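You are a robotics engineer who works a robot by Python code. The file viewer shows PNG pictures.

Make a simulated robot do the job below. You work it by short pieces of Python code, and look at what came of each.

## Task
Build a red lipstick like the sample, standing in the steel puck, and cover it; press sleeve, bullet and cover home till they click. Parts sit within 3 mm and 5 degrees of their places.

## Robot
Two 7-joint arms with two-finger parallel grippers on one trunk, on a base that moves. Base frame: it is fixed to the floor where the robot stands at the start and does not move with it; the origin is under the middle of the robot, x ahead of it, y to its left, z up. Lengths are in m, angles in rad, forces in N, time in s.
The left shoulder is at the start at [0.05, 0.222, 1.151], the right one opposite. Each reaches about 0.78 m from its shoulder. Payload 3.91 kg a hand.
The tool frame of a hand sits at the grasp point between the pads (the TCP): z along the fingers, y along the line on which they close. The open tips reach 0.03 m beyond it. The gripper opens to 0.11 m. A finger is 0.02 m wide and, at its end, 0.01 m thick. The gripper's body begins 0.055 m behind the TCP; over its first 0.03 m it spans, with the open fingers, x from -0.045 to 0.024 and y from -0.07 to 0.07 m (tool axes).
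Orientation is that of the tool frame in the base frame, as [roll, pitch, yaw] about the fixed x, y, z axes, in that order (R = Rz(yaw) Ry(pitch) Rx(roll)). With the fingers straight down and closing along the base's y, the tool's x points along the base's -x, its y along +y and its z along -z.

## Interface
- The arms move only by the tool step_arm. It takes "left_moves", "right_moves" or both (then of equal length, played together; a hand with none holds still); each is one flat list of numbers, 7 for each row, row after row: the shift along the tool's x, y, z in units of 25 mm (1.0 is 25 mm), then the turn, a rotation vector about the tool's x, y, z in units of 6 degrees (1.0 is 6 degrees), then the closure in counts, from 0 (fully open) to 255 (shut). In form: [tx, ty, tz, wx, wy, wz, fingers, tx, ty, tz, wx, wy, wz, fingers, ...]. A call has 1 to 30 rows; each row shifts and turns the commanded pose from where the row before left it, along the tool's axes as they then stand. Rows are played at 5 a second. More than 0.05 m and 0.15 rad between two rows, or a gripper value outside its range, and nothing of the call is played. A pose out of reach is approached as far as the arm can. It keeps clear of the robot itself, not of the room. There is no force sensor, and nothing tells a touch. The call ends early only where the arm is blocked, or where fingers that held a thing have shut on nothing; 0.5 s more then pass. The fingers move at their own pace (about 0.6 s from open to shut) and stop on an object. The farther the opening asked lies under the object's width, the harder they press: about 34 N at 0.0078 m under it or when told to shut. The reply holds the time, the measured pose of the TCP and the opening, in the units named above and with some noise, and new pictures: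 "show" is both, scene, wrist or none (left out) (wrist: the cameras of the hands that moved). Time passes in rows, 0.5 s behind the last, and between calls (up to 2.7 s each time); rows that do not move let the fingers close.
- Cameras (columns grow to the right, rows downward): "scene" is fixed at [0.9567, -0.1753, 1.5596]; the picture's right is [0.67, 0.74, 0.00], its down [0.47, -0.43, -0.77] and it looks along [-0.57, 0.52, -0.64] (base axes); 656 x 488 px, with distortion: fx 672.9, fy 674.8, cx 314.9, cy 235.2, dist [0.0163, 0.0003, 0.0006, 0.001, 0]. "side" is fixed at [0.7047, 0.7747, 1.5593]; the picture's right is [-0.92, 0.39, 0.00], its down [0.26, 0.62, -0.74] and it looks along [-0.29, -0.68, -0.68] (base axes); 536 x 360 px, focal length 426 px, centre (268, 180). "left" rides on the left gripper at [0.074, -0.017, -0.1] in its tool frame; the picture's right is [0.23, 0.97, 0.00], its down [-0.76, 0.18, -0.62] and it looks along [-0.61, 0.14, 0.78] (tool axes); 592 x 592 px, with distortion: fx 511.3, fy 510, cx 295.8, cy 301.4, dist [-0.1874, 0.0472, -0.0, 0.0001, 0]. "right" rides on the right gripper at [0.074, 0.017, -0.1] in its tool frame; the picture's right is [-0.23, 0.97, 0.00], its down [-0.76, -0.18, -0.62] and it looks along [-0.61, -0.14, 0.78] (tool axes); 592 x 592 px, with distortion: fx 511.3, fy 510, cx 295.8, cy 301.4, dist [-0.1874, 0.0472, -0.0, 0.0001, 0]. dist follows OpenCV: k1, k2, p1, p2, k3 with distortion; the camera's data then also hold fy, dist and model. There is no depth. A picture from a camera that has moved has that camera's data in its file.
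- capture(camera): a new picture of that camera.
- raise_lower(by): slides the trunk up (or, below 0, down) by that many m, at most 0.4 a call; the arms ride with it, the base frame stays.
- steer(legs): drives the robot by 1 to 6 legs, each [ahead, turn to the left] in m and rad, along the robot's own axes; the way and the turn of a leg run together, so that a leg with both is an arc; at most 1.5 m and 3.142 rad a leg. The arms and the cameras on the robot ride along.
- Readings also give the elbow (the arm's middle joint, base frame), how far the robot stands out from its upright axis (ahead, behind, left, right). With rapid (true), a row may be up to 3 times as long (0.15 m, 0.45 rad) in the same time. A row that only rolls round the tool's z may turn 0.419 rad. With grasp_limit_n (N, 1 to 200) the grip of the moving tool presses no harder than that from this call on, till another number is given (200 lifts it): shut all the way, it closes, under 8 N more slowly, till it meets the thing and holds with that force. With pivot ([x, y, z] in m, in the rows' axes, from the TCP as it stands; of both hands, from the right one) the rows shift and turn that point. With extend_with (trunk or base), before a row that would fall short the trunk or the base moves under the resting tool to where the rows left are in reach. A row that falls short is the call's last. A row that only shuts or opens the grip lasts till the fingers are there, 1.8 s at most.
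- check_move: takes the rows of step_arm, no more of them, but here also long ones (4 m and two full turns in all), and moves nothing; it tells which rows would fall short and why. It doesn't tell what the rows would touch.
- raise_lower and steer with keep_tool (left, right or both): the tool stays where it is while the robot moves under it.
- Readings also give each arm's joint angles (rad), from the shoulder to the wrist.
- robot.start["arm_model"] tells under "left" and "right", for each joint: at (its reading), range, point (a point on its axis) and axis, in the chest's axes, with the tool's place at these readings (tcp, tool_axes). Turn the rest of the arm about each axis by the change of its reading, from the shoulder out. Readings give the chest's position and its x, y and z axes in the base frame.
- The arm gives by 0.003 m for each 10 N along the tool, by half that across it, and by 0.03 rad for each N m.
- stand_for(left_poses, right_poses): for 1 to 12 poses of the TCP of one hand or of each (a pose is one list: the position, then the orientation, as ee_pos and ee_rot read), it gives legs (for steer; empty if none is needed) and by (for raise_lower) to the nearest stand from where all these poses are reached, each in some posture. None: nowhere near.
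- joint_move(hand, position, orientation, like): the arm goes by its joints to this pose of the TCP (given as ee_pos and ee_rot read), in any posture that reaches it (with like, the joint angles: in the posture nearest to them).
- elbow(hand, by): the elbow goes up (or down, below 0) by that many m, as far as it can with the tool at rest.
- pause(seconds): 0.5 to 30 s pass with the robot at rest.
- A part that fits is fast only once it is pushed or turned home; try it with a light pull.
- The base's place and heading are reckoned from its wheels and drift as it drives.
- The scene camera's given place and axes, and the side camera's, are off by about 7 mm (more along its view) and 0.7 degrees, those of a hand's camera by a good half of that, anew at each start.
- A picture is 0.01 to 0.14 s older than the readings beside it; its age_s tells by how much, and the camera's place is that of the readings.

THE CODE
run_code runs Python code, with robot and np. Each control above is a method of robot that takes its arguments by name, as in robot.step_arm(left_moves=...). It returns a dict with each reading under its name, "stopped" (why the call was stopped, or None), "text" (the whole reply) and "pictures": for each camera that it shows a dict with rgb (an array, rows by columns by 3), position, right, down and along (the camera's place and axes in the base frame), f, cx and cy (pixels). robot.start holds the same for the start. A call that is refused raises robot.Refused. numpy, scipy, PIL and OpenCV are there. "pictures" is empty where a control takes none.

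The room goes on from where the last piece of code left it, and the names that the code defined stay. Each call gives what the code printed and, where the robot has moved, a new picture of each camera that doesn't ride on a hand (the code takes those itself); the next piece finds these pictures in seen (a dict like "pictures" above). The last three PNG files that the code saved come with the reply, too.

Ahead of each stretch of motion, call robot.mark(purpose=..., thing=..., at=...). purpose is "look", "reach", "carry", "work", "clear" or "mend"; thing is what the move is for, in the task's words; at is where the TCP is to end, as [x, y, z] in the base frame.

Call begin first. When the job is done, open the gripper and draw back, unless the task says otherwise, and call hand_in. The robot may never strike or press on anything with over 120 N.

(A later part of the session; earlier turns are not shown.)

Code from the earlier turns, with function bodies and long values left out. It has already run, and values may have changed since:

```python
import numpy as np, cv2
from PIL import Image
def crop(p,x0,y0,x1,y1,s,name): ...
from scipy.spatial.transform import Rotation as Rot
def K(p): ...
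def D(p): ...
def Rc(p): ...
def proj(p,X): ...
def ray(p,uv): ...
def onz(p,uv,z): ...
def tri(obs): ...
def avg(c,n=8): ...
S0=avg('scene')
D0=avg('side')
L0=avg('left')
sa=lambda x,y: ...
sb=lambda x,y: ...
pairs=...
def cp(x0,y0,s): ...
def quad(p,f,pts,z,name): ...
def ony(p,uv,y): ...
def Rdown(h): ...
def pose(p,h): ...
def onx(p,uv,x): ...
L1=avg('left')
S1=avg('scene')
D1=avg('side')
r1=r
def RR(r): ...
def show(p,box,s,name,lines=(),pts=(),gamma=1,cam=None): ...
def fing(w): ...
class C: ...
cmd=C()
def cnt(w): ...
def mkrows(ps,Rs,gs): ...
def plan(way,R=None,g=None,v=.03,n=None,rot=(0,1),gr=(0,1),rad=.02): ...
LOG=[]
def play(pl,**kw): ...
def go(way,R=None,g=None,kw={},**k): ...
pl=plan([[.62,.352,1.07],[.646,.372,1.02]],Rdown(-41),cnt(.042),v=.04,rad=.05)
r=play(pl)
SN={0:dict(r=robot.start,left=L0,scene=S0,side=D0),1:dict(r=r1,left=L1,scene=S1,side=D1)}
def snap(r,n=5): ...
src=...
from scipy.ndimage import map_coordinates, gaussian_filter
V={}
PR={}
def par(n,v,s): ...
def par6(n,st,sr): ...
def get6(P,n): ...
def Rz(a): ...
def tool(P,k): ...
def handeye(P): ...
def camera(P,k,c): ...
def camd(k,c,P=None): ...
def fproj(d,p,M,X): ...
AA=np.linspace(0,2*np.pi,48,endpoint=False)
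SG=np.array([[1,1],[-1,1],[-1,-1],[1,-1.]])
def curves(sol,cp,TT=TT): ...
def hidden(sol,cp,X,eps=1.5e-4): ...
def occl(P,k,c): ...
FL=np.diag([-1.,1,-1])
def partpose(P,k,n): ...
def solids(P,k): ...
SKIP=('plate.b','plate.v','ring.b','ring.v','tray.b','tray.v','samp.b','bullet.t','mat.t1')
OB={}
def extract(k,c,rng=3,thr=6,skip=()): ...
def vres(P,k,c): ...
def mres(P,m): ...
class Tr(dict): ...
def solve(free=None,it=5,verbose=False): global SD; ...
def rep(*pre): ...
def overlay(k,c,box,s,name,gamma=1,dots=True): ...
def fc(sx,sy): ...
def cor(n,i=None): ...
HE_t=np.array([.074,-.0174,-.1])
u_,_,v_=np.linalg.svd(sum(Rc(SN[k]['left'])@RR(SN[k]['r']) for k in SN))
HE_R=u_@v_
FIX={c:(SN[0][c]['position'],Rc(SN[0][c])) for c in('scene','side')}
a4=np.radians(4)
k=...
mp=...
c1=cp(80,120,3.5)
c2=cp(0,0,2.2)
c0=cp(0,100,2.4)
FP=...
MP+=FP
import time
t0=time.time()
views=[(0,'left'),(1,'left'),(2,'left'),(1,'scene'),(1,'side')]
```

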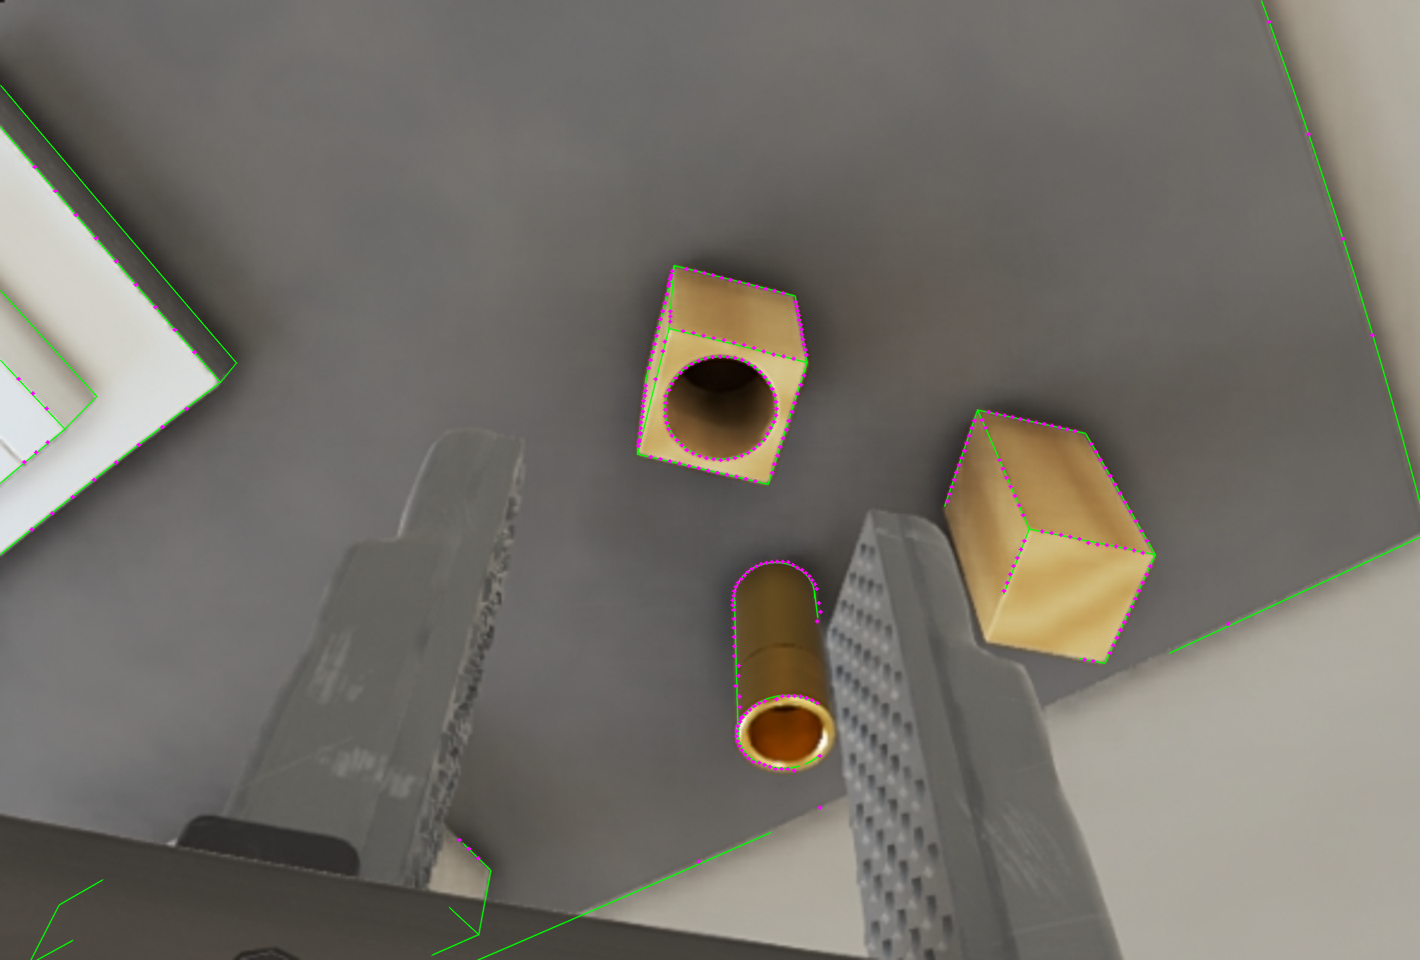

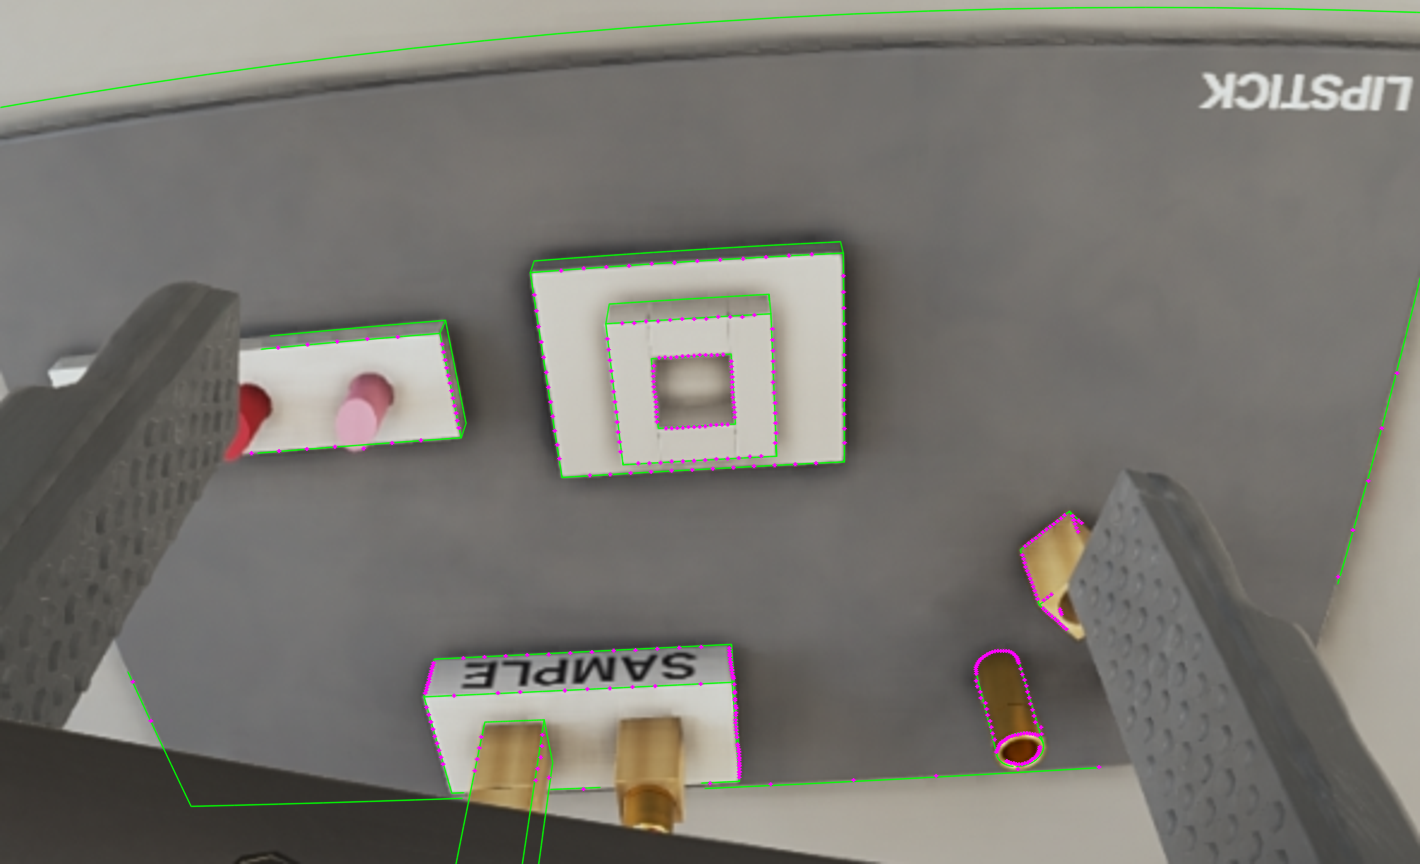

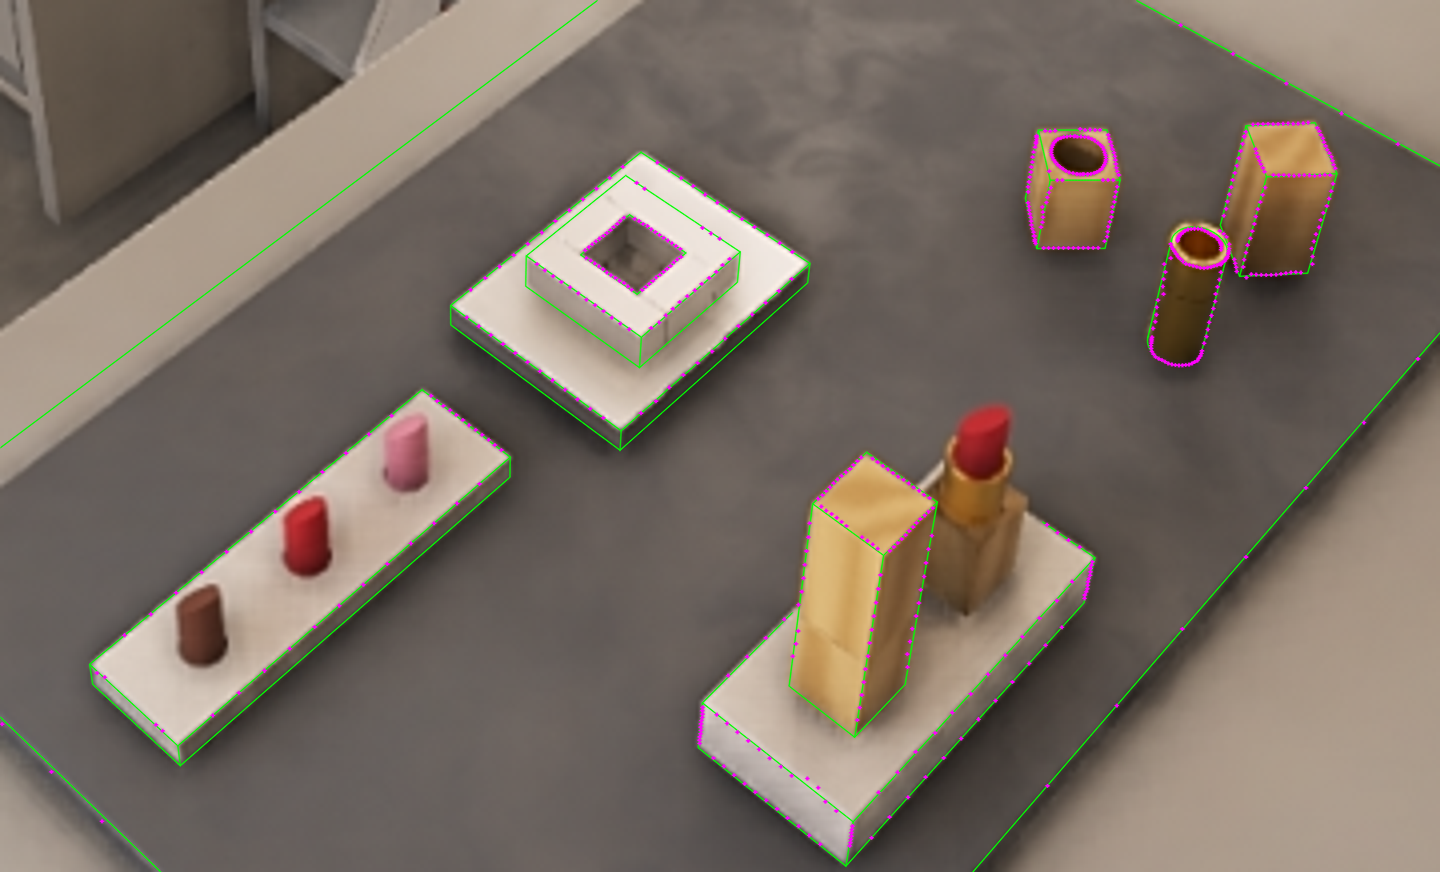

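```python
def head(R): return np.degrees(np.arctan2(-R[1,0],-R[0,0]))
def aim(k,p,R):
    # command that brings the true tool to (p,R), from the offset seen at snap k
    pt,Rt=tool(V,k); return np.array(p)-(pt-SN[k]['cp']), (Rt@SN[k]['cR'].T).T@R
p,R=aim(2,[V['base_m_x'],V['base_m_y'],V['zm']+V['hb']-.014+.03],Rdown(np.degrees(V['base_m_a'])))
print(p,head(R))
r=go([p],R,v=.02)
def add(r,st,cams=('left',),rngs=(5,3,1.5),extra=(),n=5):
    k=snap(r,n);SN[k]['st']=dict(st);par6(f't{k}_',.0006,.002)
    refit(k,cams,rngs,extra);return k
def refit(k,cams=('left',),rngs=(3,1.5),extra=()):
    global OB
    keep=OB;OB={}
    try:
        for rng in rngs:
            for c_ in cams: extract(k,c_,rng=rng if c_=='left' else min(rng,1.5))
            solve(free=(f't{k}_',)+tuple(extra),it=4)
    finally:
        keep.update(OB);OB=keep
    if rngs: rep(f't{k}_',*extra)
def intool(k,X):
    p,R=tool(V,k);return np.round((R@FL).T@(np.array(X)-p)*1e3,2)
k=add(r,SN[2]['st'])
Rb,tb=partpose(V,k,'base');print('base top in hand (fwd,left,up)',intool(k,tb+[0,0,V['hb']]),np.degrees(V['base_m_a'])-head(tool(V,k)[1]))
overlay(k,'left',(0,0,592,400),2.4,'a.png');overlay(k,'scene',(420,260,560,380),8,'b.png',dots=False)
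```

```text
[0.6509 0.3748 0.9591] -42.75438902132099
t 5.5 stopped None pos [0.6515, 0.3764, 0.957] err mm [ 0.6  1.6 -2.1] rot err deg [0.1  0.11 0.21] w 0.0414 q [-0.695, 2.019, 0.314, 1.459, 1.981, -1.211, -0.482] chest [0.129, -0.0136, 1.1511]
snap 3
t3_0=0.12(0.14)  t3_1=-0.34(0.10)  t3_2=0.99(0.14)  t3_3=-0.67(1.36)  t3_4=-1.95(1.63)  t3_5=0.59(1.46)
base top in hand (fwd,left,up) [ -0.08  -1.79 -16.83] 0.04958385415375233
at 6 s; pictures: scene, side, a.png, b.png
```

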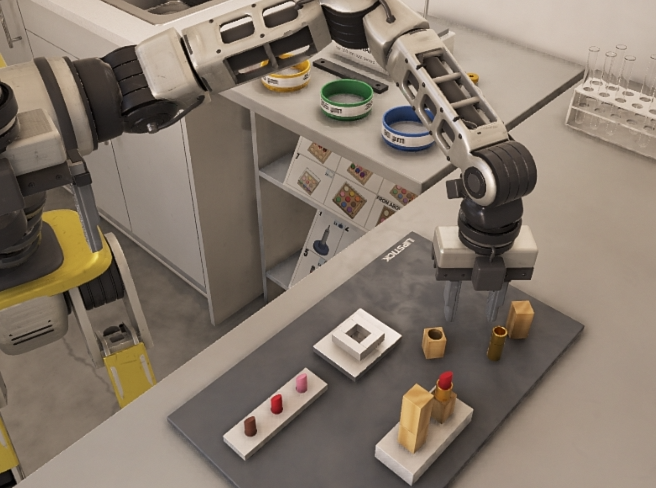

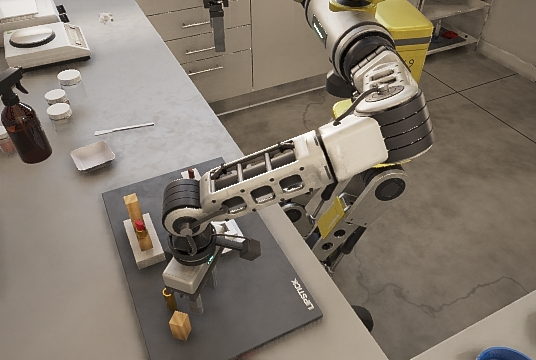

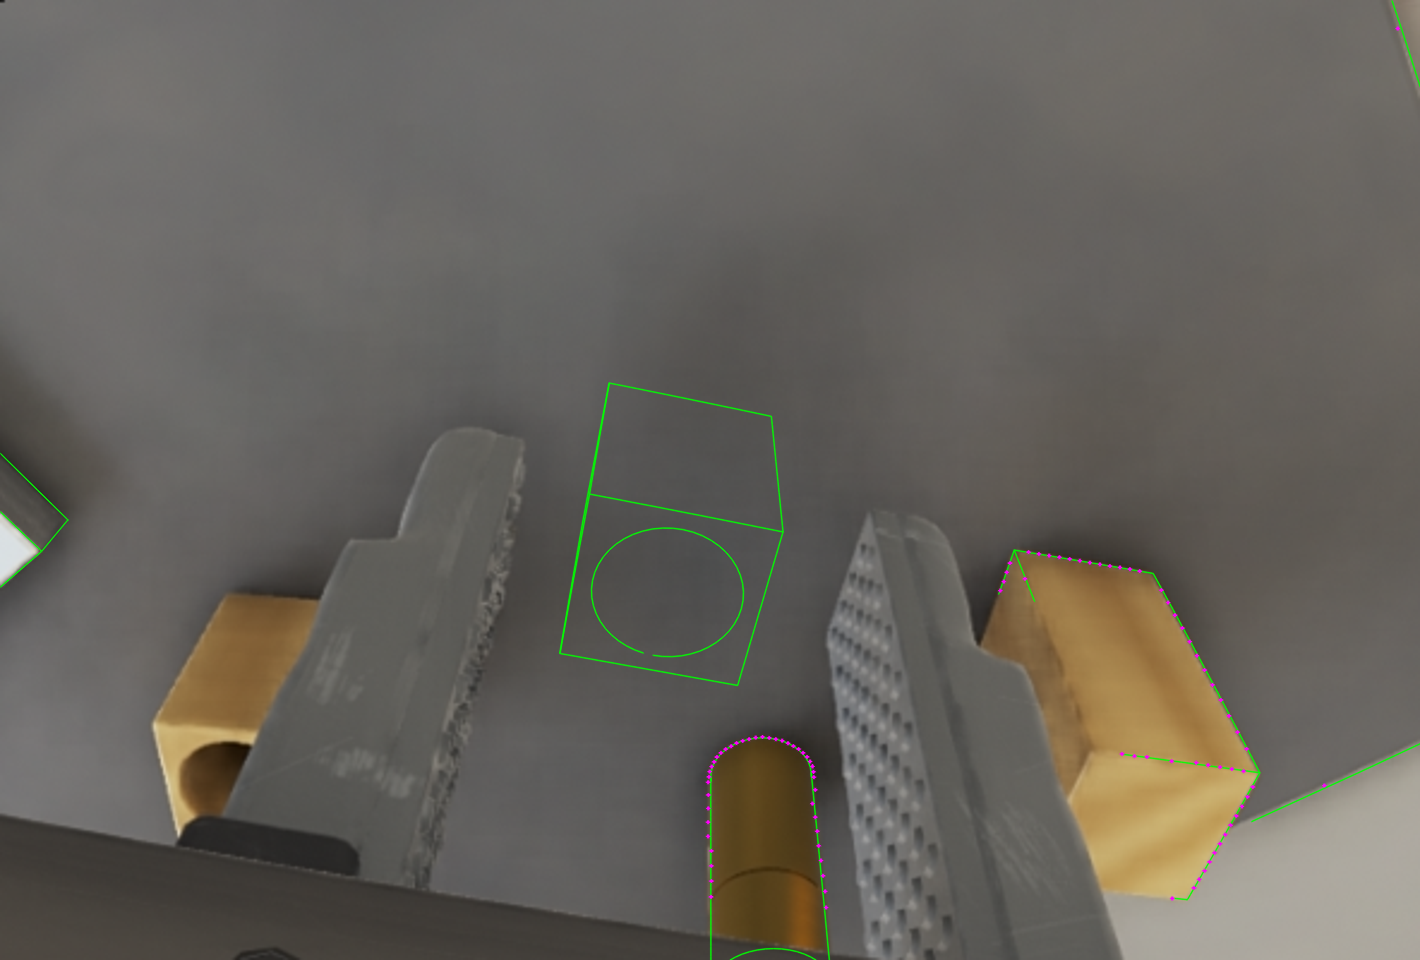

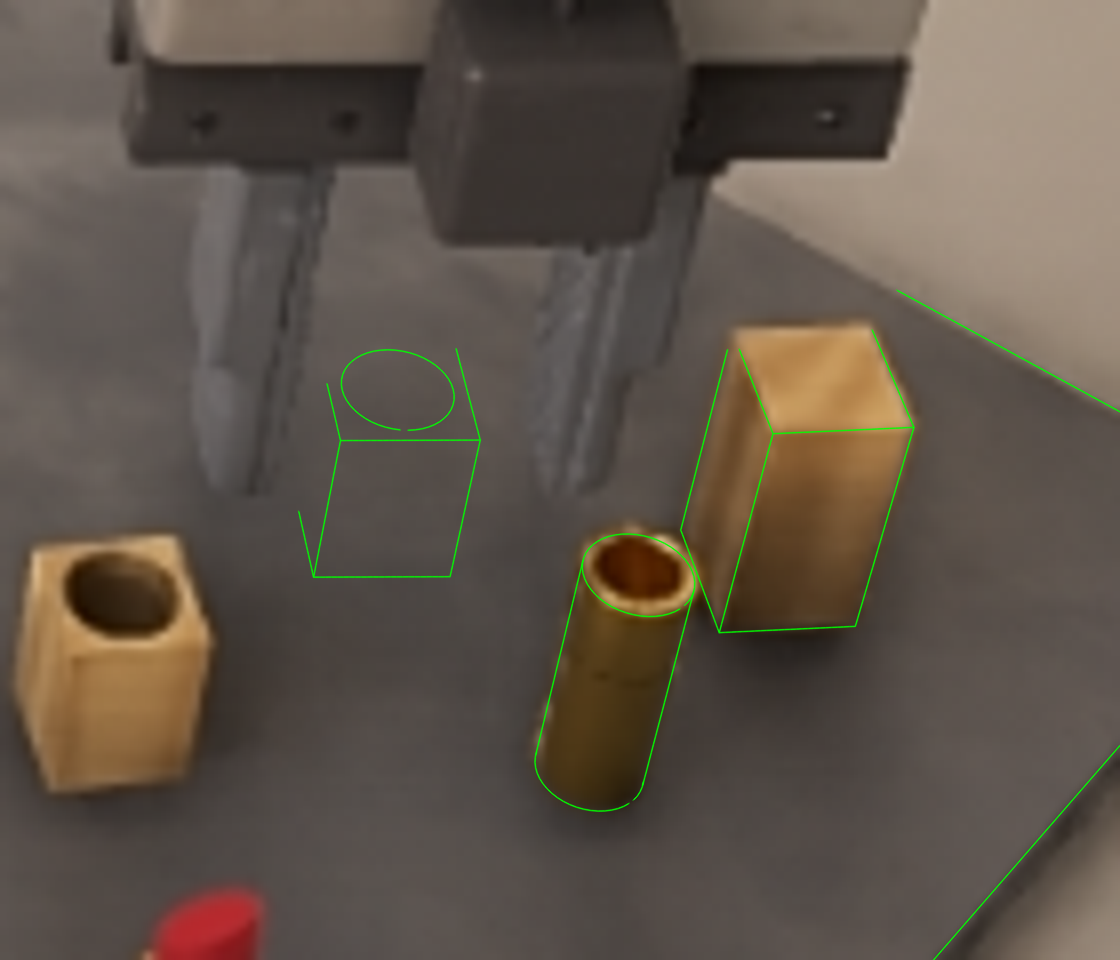

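```python
cs=camd(3,'scene');f=cp(420,260,8)
Q=np.array([onz(cs,f(*q),V['zm']+V['hb']) for q in[(33,546),(177,535),(213,645),(57,657)]]);e=np.roll(Q,-1,0)-Q
print(Q.mean(0),np.degrees(np.arctan2(e[:,1],e[:,0]))%90-90)
par('base_n_x',Q.mean(0)[0],.02);par('base_n_y',Q.mean(0)[1],.02);par('base_n_a',np.radians(-38),.2);par('base_n_z',V['zm'],1e-4)
SN[3]['st']['base']='n'
refit(3,('scene',),(1.5,1.5),('base_n',));refit(3,('left','scene'),(4,2,1.5),('base_n',))
print(np.degrees(V['base_n_a']),intool(3,partpose(V,3,'base')[1]+[0,0,V['hb']]))
now=avg('scene',4);print(np.abs(now['rgb'].astype(float)-SN[3]['scene']['rgb'])[310:370,410:460].max())
Image.fromarray(np.clip(np.abs(now['rgb'].astype(float)-S1['rgb'])*4,0,255).astype(np.uint8)).resize((1312,976)).save('c.png')
overlay(k,'left',(0,0,592,400),2.4,'a.png');overlay(k,'scene',(400,260,560,380),8,'b.png',dots=False)
```

```text
[0.6482 0.3092 0.9412] [-36.966  -37.0954 -37.031  -40.6171]
t3_0=0.00(0.60)  t3_1=0.00(0.60)  t3_2=0.00(0.60)  t3_3=0.00(2.00)  t3_4=0.00(2.00)  t3_5=0.00(2.00)  base_n_x=648.22(0.19)  base_n_y=309.52(0.22)  base_n_a=-644.82(21.94)  base_n_z=909.73(0.10)
t3_0=0.07(0.12)  t3_1=-0.32(0.10)  t3_2=1.01(0.13)  t3_3=-0.68(1.33)  t3_4=-2.22(1.50)  t3_5=0.20(1.36)  base_n_x=648.35(0.12)  base_n_y=309.50(0.17)  base_n_a=-630.72(15.91)  base_n_z=909.75(0.09)
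-36.13739466517835 [ 42.67 -51.25 -16.72]
2.0
at 6 s; pictures: c.png, a.png, b.png
```

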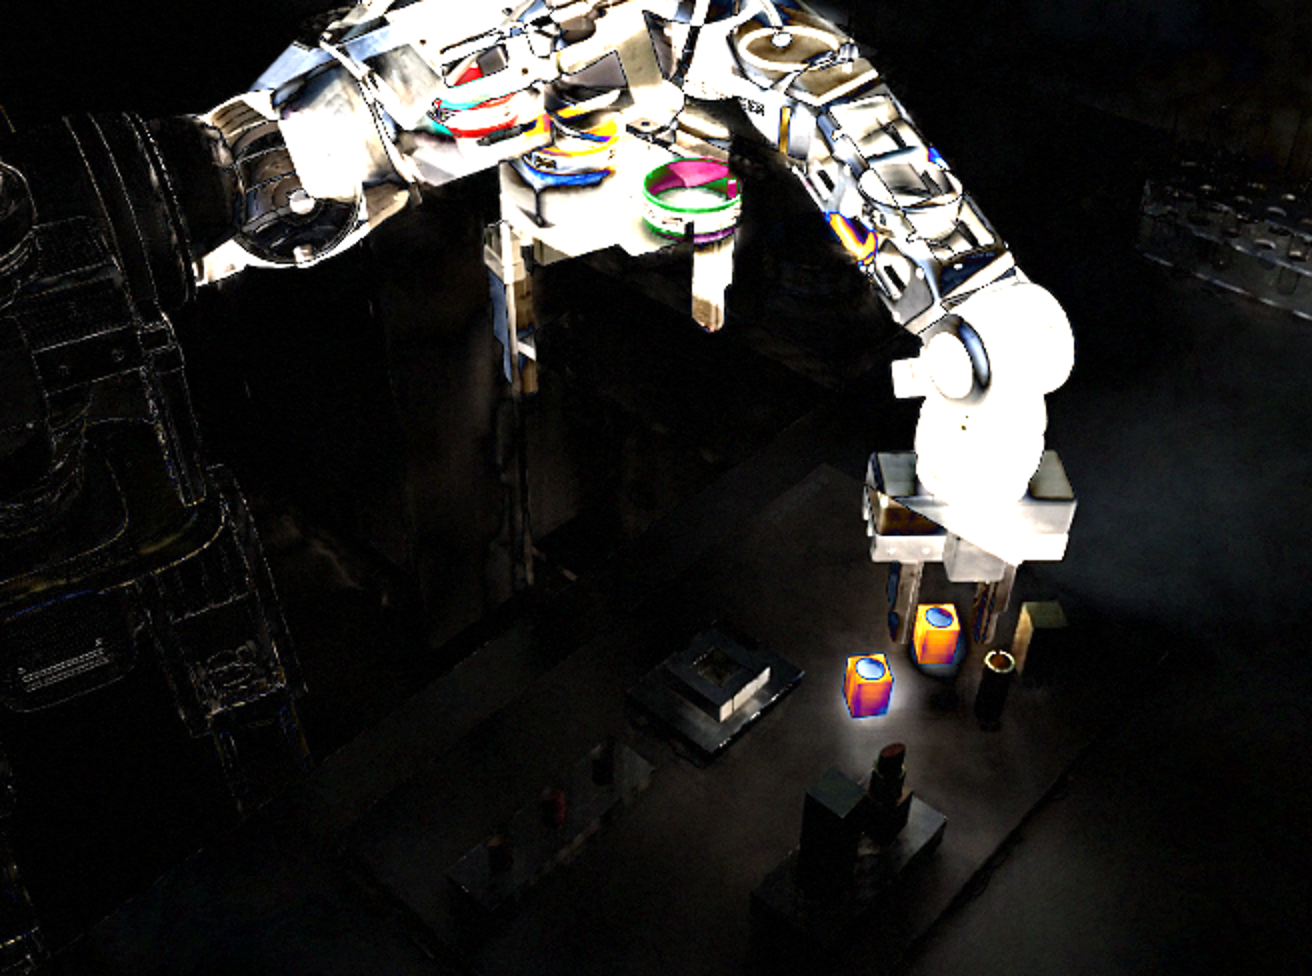

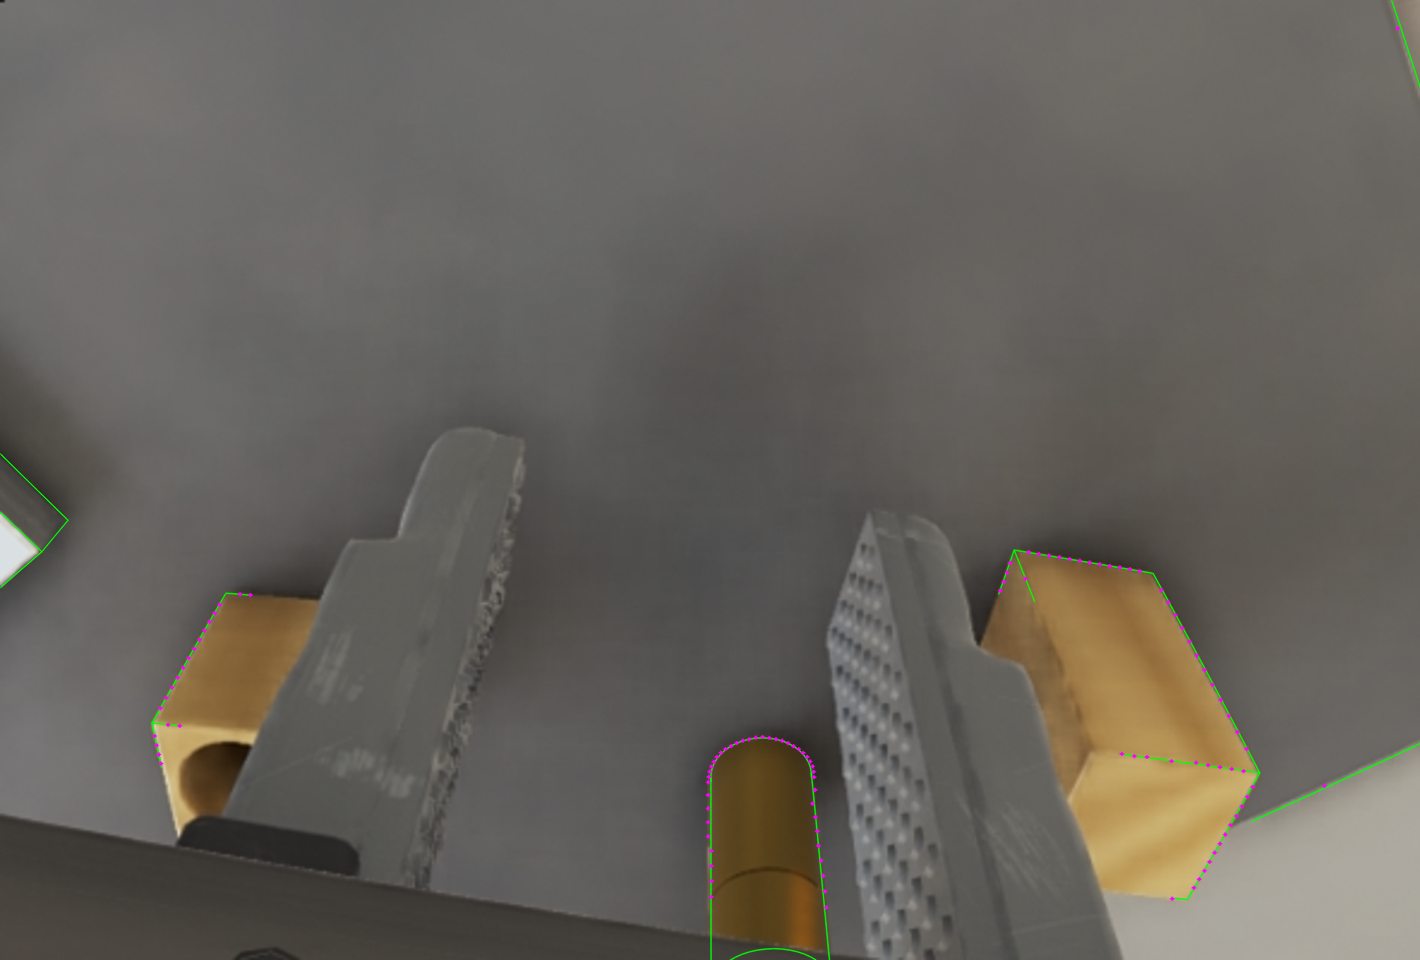

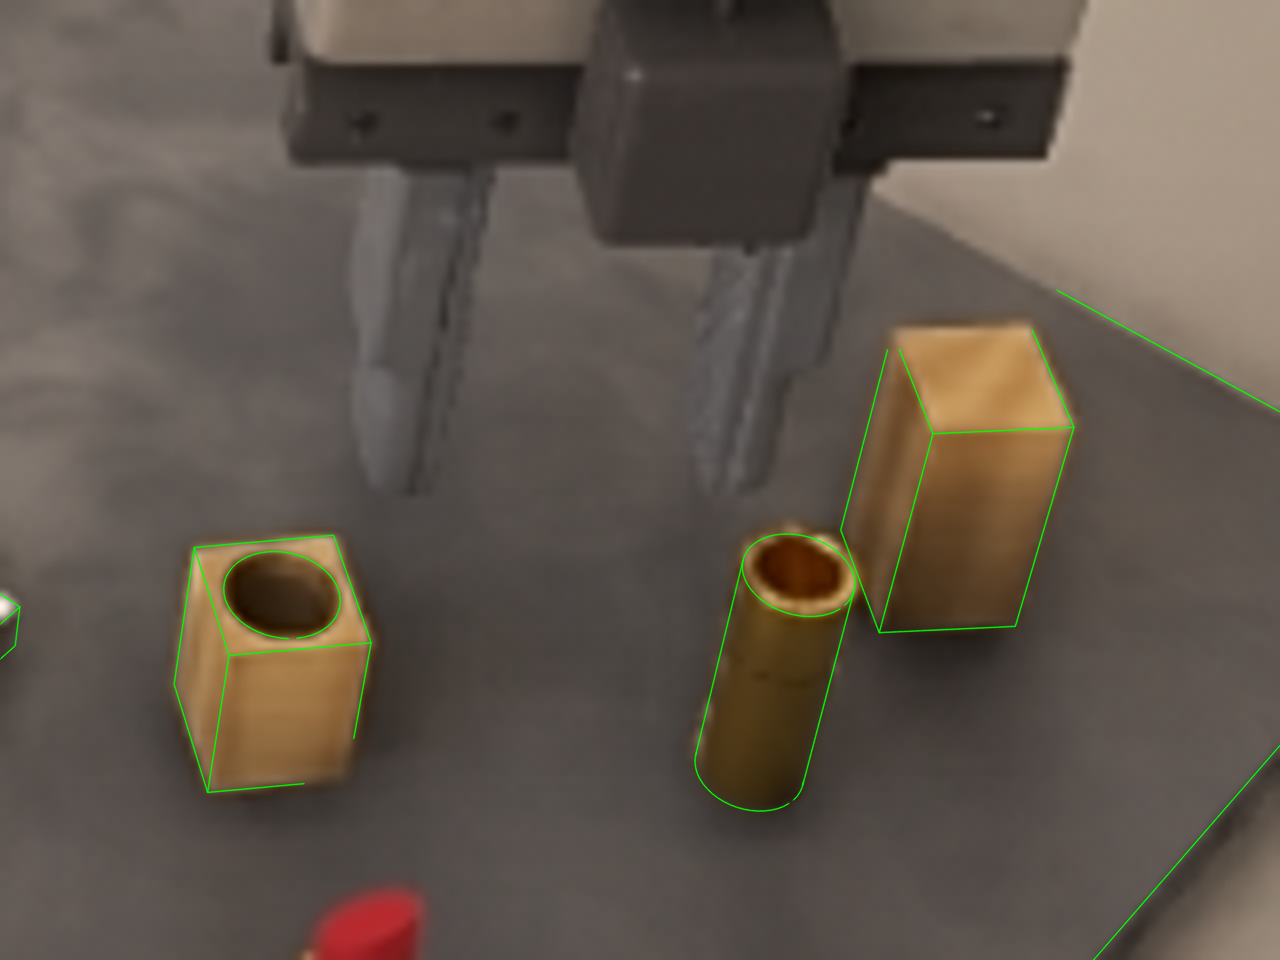

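```python
p,R=aim(3,[V['base_n_x'],V['base_n_y'],V['zm']+V['hb']-.014+.03],Rdown(-36.5))
robot.mark(purpose='mend',thing='lipstick base',at=list(p))
r=go([[cmd.p[0],cmd.p[1],1.0],[p[0],p[1],1.0],[p[0],p[1],.98]],R,v=.025,rad=.018,rot=(.25,.8))
k=add(r,SN[3]['st'],cams=('left','scene'),extra=('base_n',))
Rb,tb=partpose(V,k,'base');print('base top in hand (fwd,left,up)',intool(k,tb+[0,0,V['hb']]),np.degrees(V['base_n_a'])-head(tool(V,k)[1]))
overlay(k,'left',(0,0,592,400),2.4,'a.png')
```

```text
t 7.4 stopped None pos [0.6469, 0.308, 0.9798] err mm [-0.7 -0.2 -0.2] rot err deg [0.35 0.12 0.07] w 0.0414 q [-0.672, 2.128, 0.354, 1.597, 2.016, -1.203, -0.19] chest [0.129, -0.0136, 1.1511]
snap 4
base_n_x=648.38(0.06)  base_n_y=309.52(0.05)  base_n_a=-614.21(3.33)  base_n_z=909.77(0.08)  t4_0=1.26(0.08)  t4_1=0.11(0.07)  t4_2=-0.33(0.07)  t4_3=0.72(0.82)  t4_4=0.30(1.12)  t4_5=1.79(0.50)
base top in hand (fwd,left,up) [ -0.44   1.15 -38.27] 1.351843248502405
at 7 s; pictures: scene, side, a.png
```

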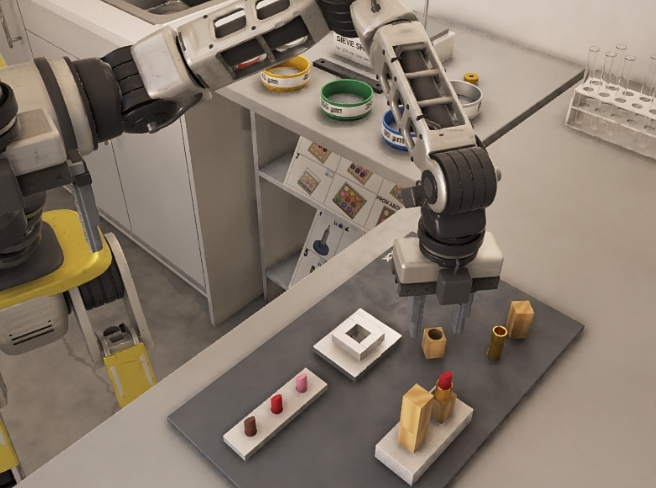

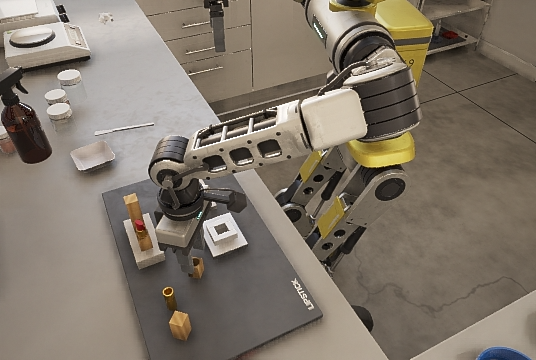

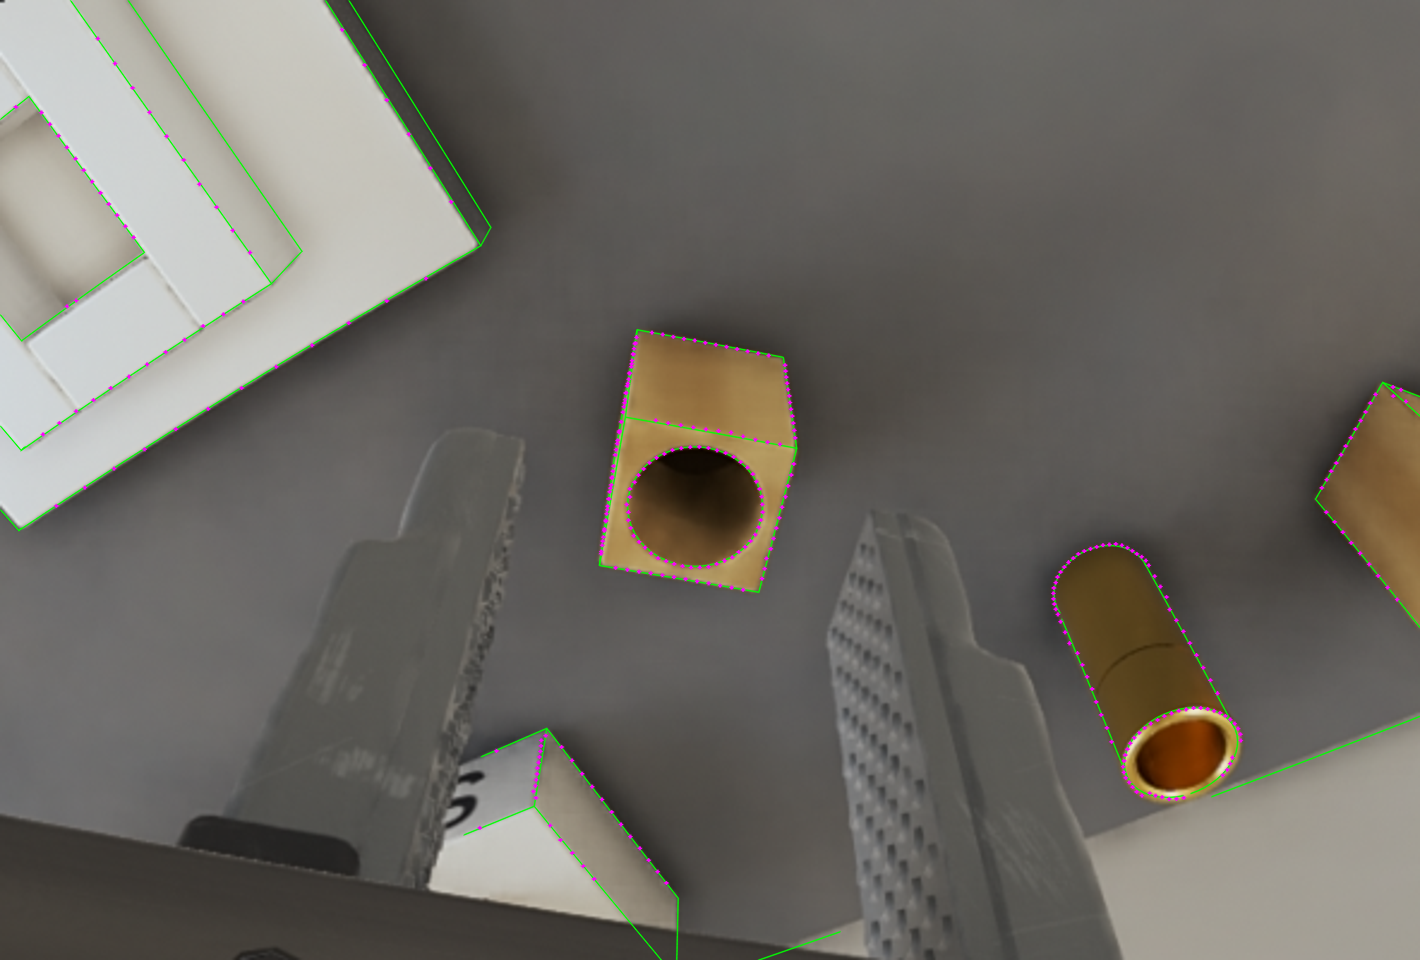

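```python
p,R=aim(4,[V['base_n_x'],V['base_n_y'],V['zm']+V['hb']-.0135+.03],Rdown(np.degrees(V['base_n_a'])))
robot.mark(purpose='reach',thing='lipstick base',at=list(p))
def tail(pl,gs):
    return pl[0]+[pl[0][-1]]*len(gs),pl[1]+[pl[1][-1]]*len(gs),pl[2]+list(gs)
r=play(tail(plan([p],R,n=3),[cnt(.03),255]),grasp_limit_n=25)
def hold(part,tag,k0,k1=None):
    Rp,tp=partpose(V,k0,part);p,R=tool(V,k1 or k0);R=R@FL;t=R.T@(tp-p);Q=R.T@Rp;q=f'{part}_{tag}_'
    for n,v in zip('xyz',t): par(q+n,v,.002)
    if part!='sleeve': par(q+'a',np.arctan2(Q[1,0],Q[0,0]),.05)
    par(q+'rx',0,.02);par(q+'ry',0,.03)
k=add(r,SN[4]['st'],rngs=());hold('base','h',4,k);SN[k]['st']['base']='h'
refit(k,('left',),(6,3,1.5),('base_h',))
overlay(k,'left',(0,0,592,400),2.4,'a.png');overlay(k,'scene',(380,280,520,380),8,'b.png',dots=False)
```

```text
t 9.5 stopped None pos [0.6474, 0.3094, 0.9574] err mm [-0.5 -0.2 -0.8] rot err deg [-0.08  0.33 -0.14] w 0.0217 q [-0.733, 2.119, 0.356, 1.587, 2.011, -1.145, -0.182] chest [0.129, -0.0136, 1.1511]
snap 5
t5_0=1.99(0.08)  t5_1=0.25(0.07)  t5_2=-0.50(0.08)  t5_3=1.17(1.19)  t5_4=-0.93(1.54)  t5_5=-0.15(0.73)  base_h_x=-0.88(0.12)  base_h_y=0.05(0.09)  base_h_z=-46.70(0.23)  base_h_a=2.28(6.10)  base_h_rx=10.94(3.07)  base_h_ry=1.83(2.79)
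at 10 s; pictures: scene, side, a.png, b.png
```

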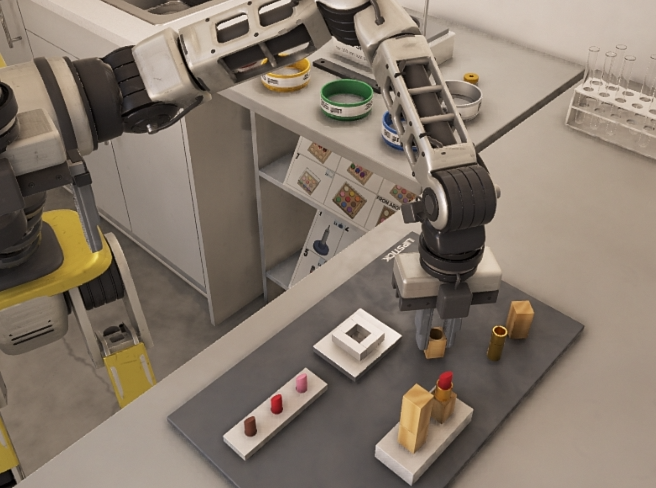

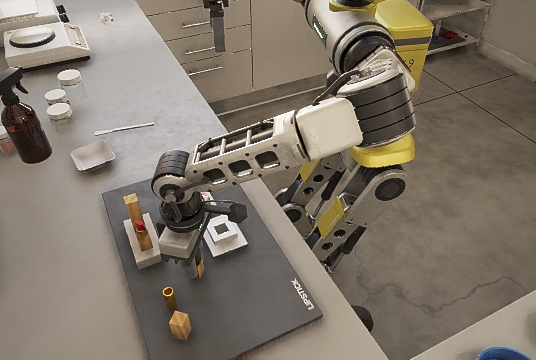

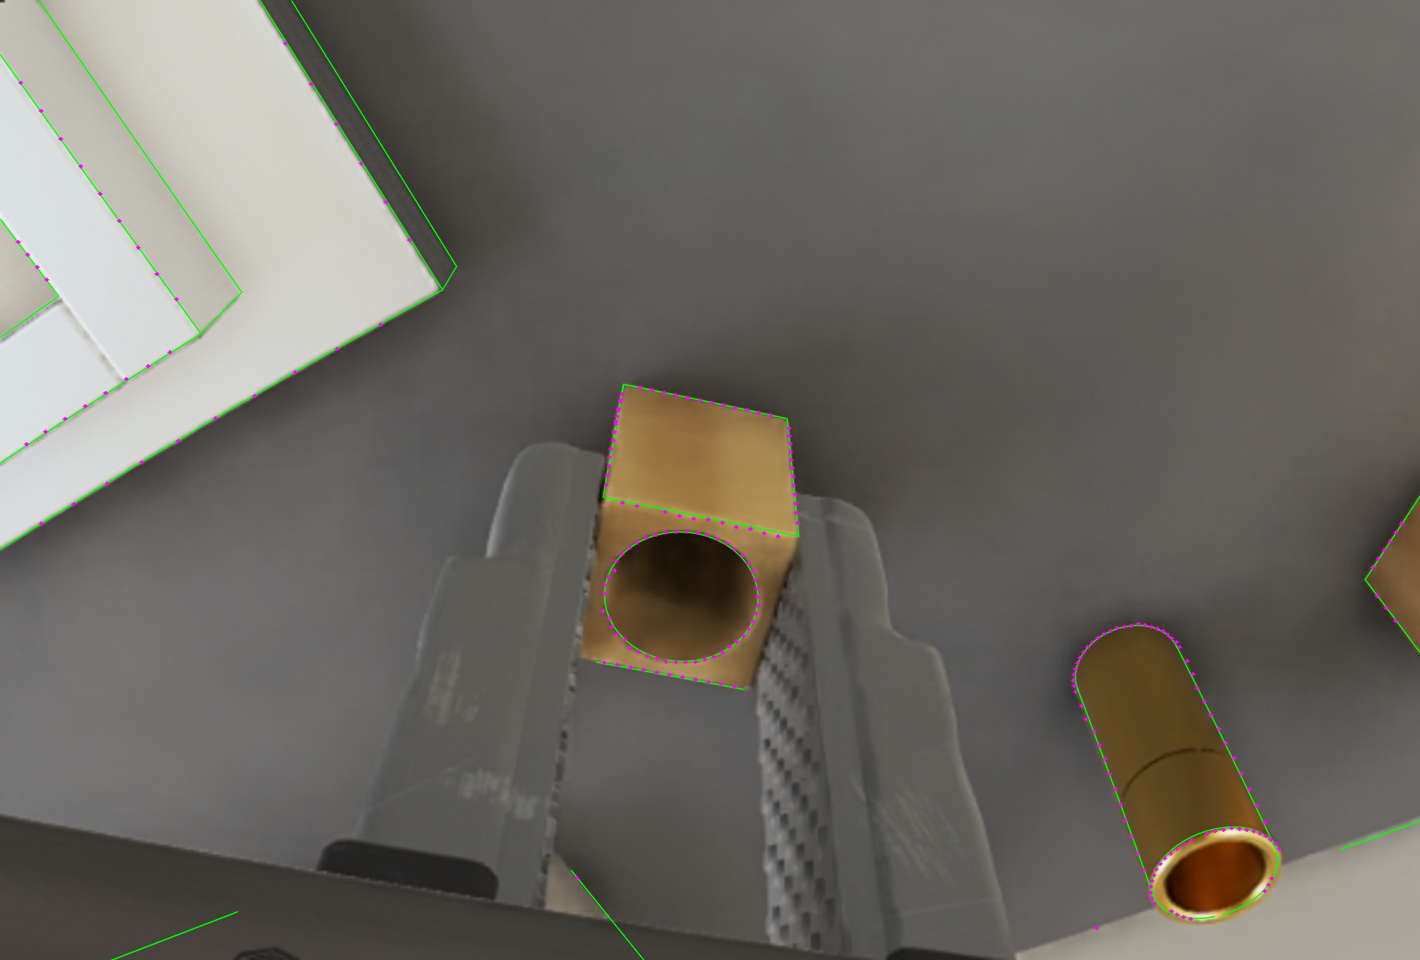

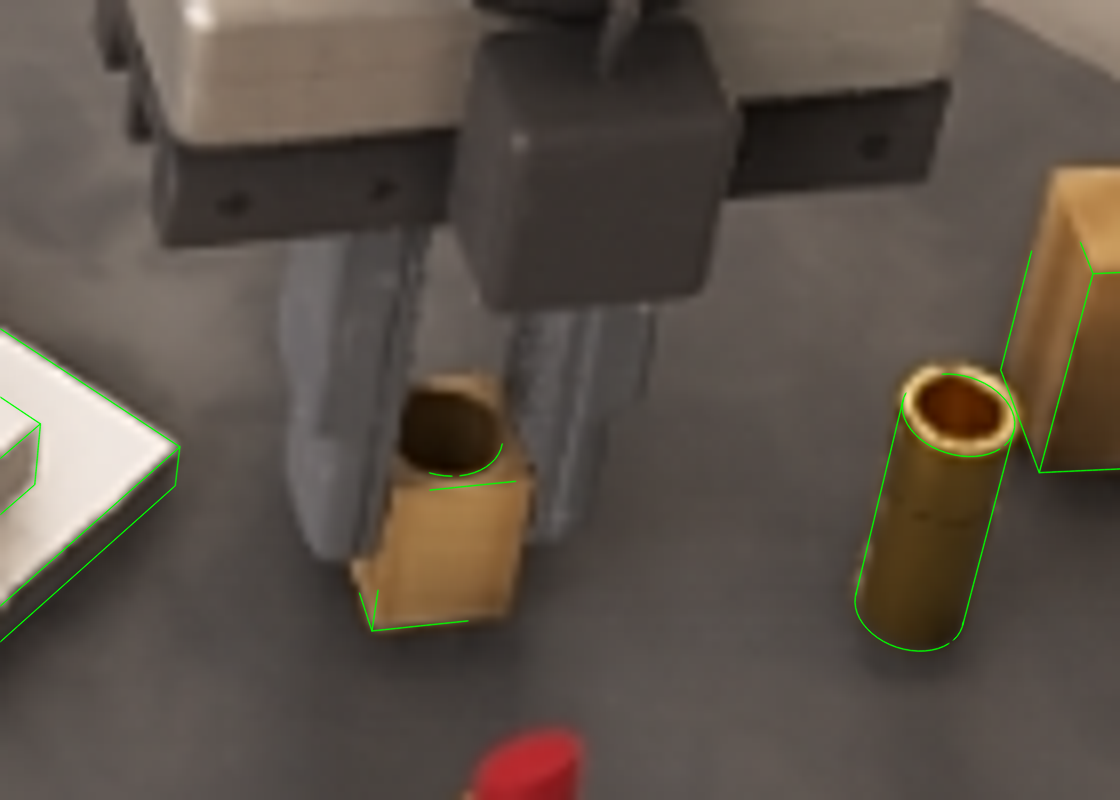

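```python
def place(k,part,X,a=None,tilt=1.):
    # command that brings the held part's foot to X, upright, heading a
    Rp,tp=partpose(V,k,part);pt,Rt=tool(V,k)
    dR=Rot.from_rotvec(tilt*np.cross(Rp[:,2],[0,0,1])).as_matrix()
    if a is not None: Q=dR@Rp;dR=Rz(a-np.arctan2(Q[1,0],Q[0,0]))@dR
    return aim(k,np.array(X)-dR@(tp-pt),dR@Rt)
p,R=place(5,'base',[V['pkx'],V['pky'],V['zr']+.005],V['pka'],tilt=0)
robot.mark(purpose='carry',thing='lipstick base',at=[p[0],p[1],p[2]-.019])
r=go([[cmd.p[0],cmd.p[1],1.0],[p[0],p[1],1.0],p],R,v=.025,rad=.018,rot=(.12,.92))
k=add(r,SN[5]['st'],cams=('left','scene'),extra=('base_h',),rngs=(6,3,1.5))
def rel(k,part,X=None):
    Rp,tp=partpose(V,k,part);X=np.array([V['pkx'],V['pky'],V['zp']]) if X is None else X
    print(part,'foot rel mm',np.round((tp-X)*1e3,2),'lean deg',np.round(np.degrees(Rp[:2,2]),2),'yaw',round(np.degrees(np.arctan2(Rp[1,0],Rp[0,0])-V['pka']),2),'| tool-cmd',np.round((tool(V,k)[0]-SN[k]['cp'])*1e3,2))
rel(k,'base')
overlay(k,'left',(0,0,592,400),2.4,'a.png');overlay(k,'scene',(300,280,420,390),8,'b.png',dots=False);overlay(k,'side',(180,190,260,270),10,'c.png',dots=False)
```

```text
t 12.0 stopped None pos [0.5794, 0.247, 0.9857] err mm [ 1.2 -0.9 -0. ] rot err deg [-0.22  0.38 -0.12] w 0.0217 q [-0.445, 2.196, 0.185, 1.969, 2.018, -1.073, 0.77] chest [0.129, -0.0136, 1.1512]
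snap 6
base_h_x=-0.68(0.11)  base_h_y=0.08(0.11)  base_h_z=-46.93(0.20)  base_h_a=15.42(6.61)  base_h_rx=8.24(3.59)  base_h_ry=-3.92(2.62)  t6_0=0.29(0.11)  t6_1=-0.71(0.11)  t6_2=-0.49(0.13)  t6_3=1.22(1.49)  t6_4=0.17(1.79)  t6_5=-0.99(1.04)
base foot rel mm [ 0.09 -1.72 19.47] lean deg [-0.22  0.05] yaw 0.72 | tool-cmd [ 1.51 -1.63 -0.54]
at 12 s; pictures: scene, side, a.png, b.png, c.png
```

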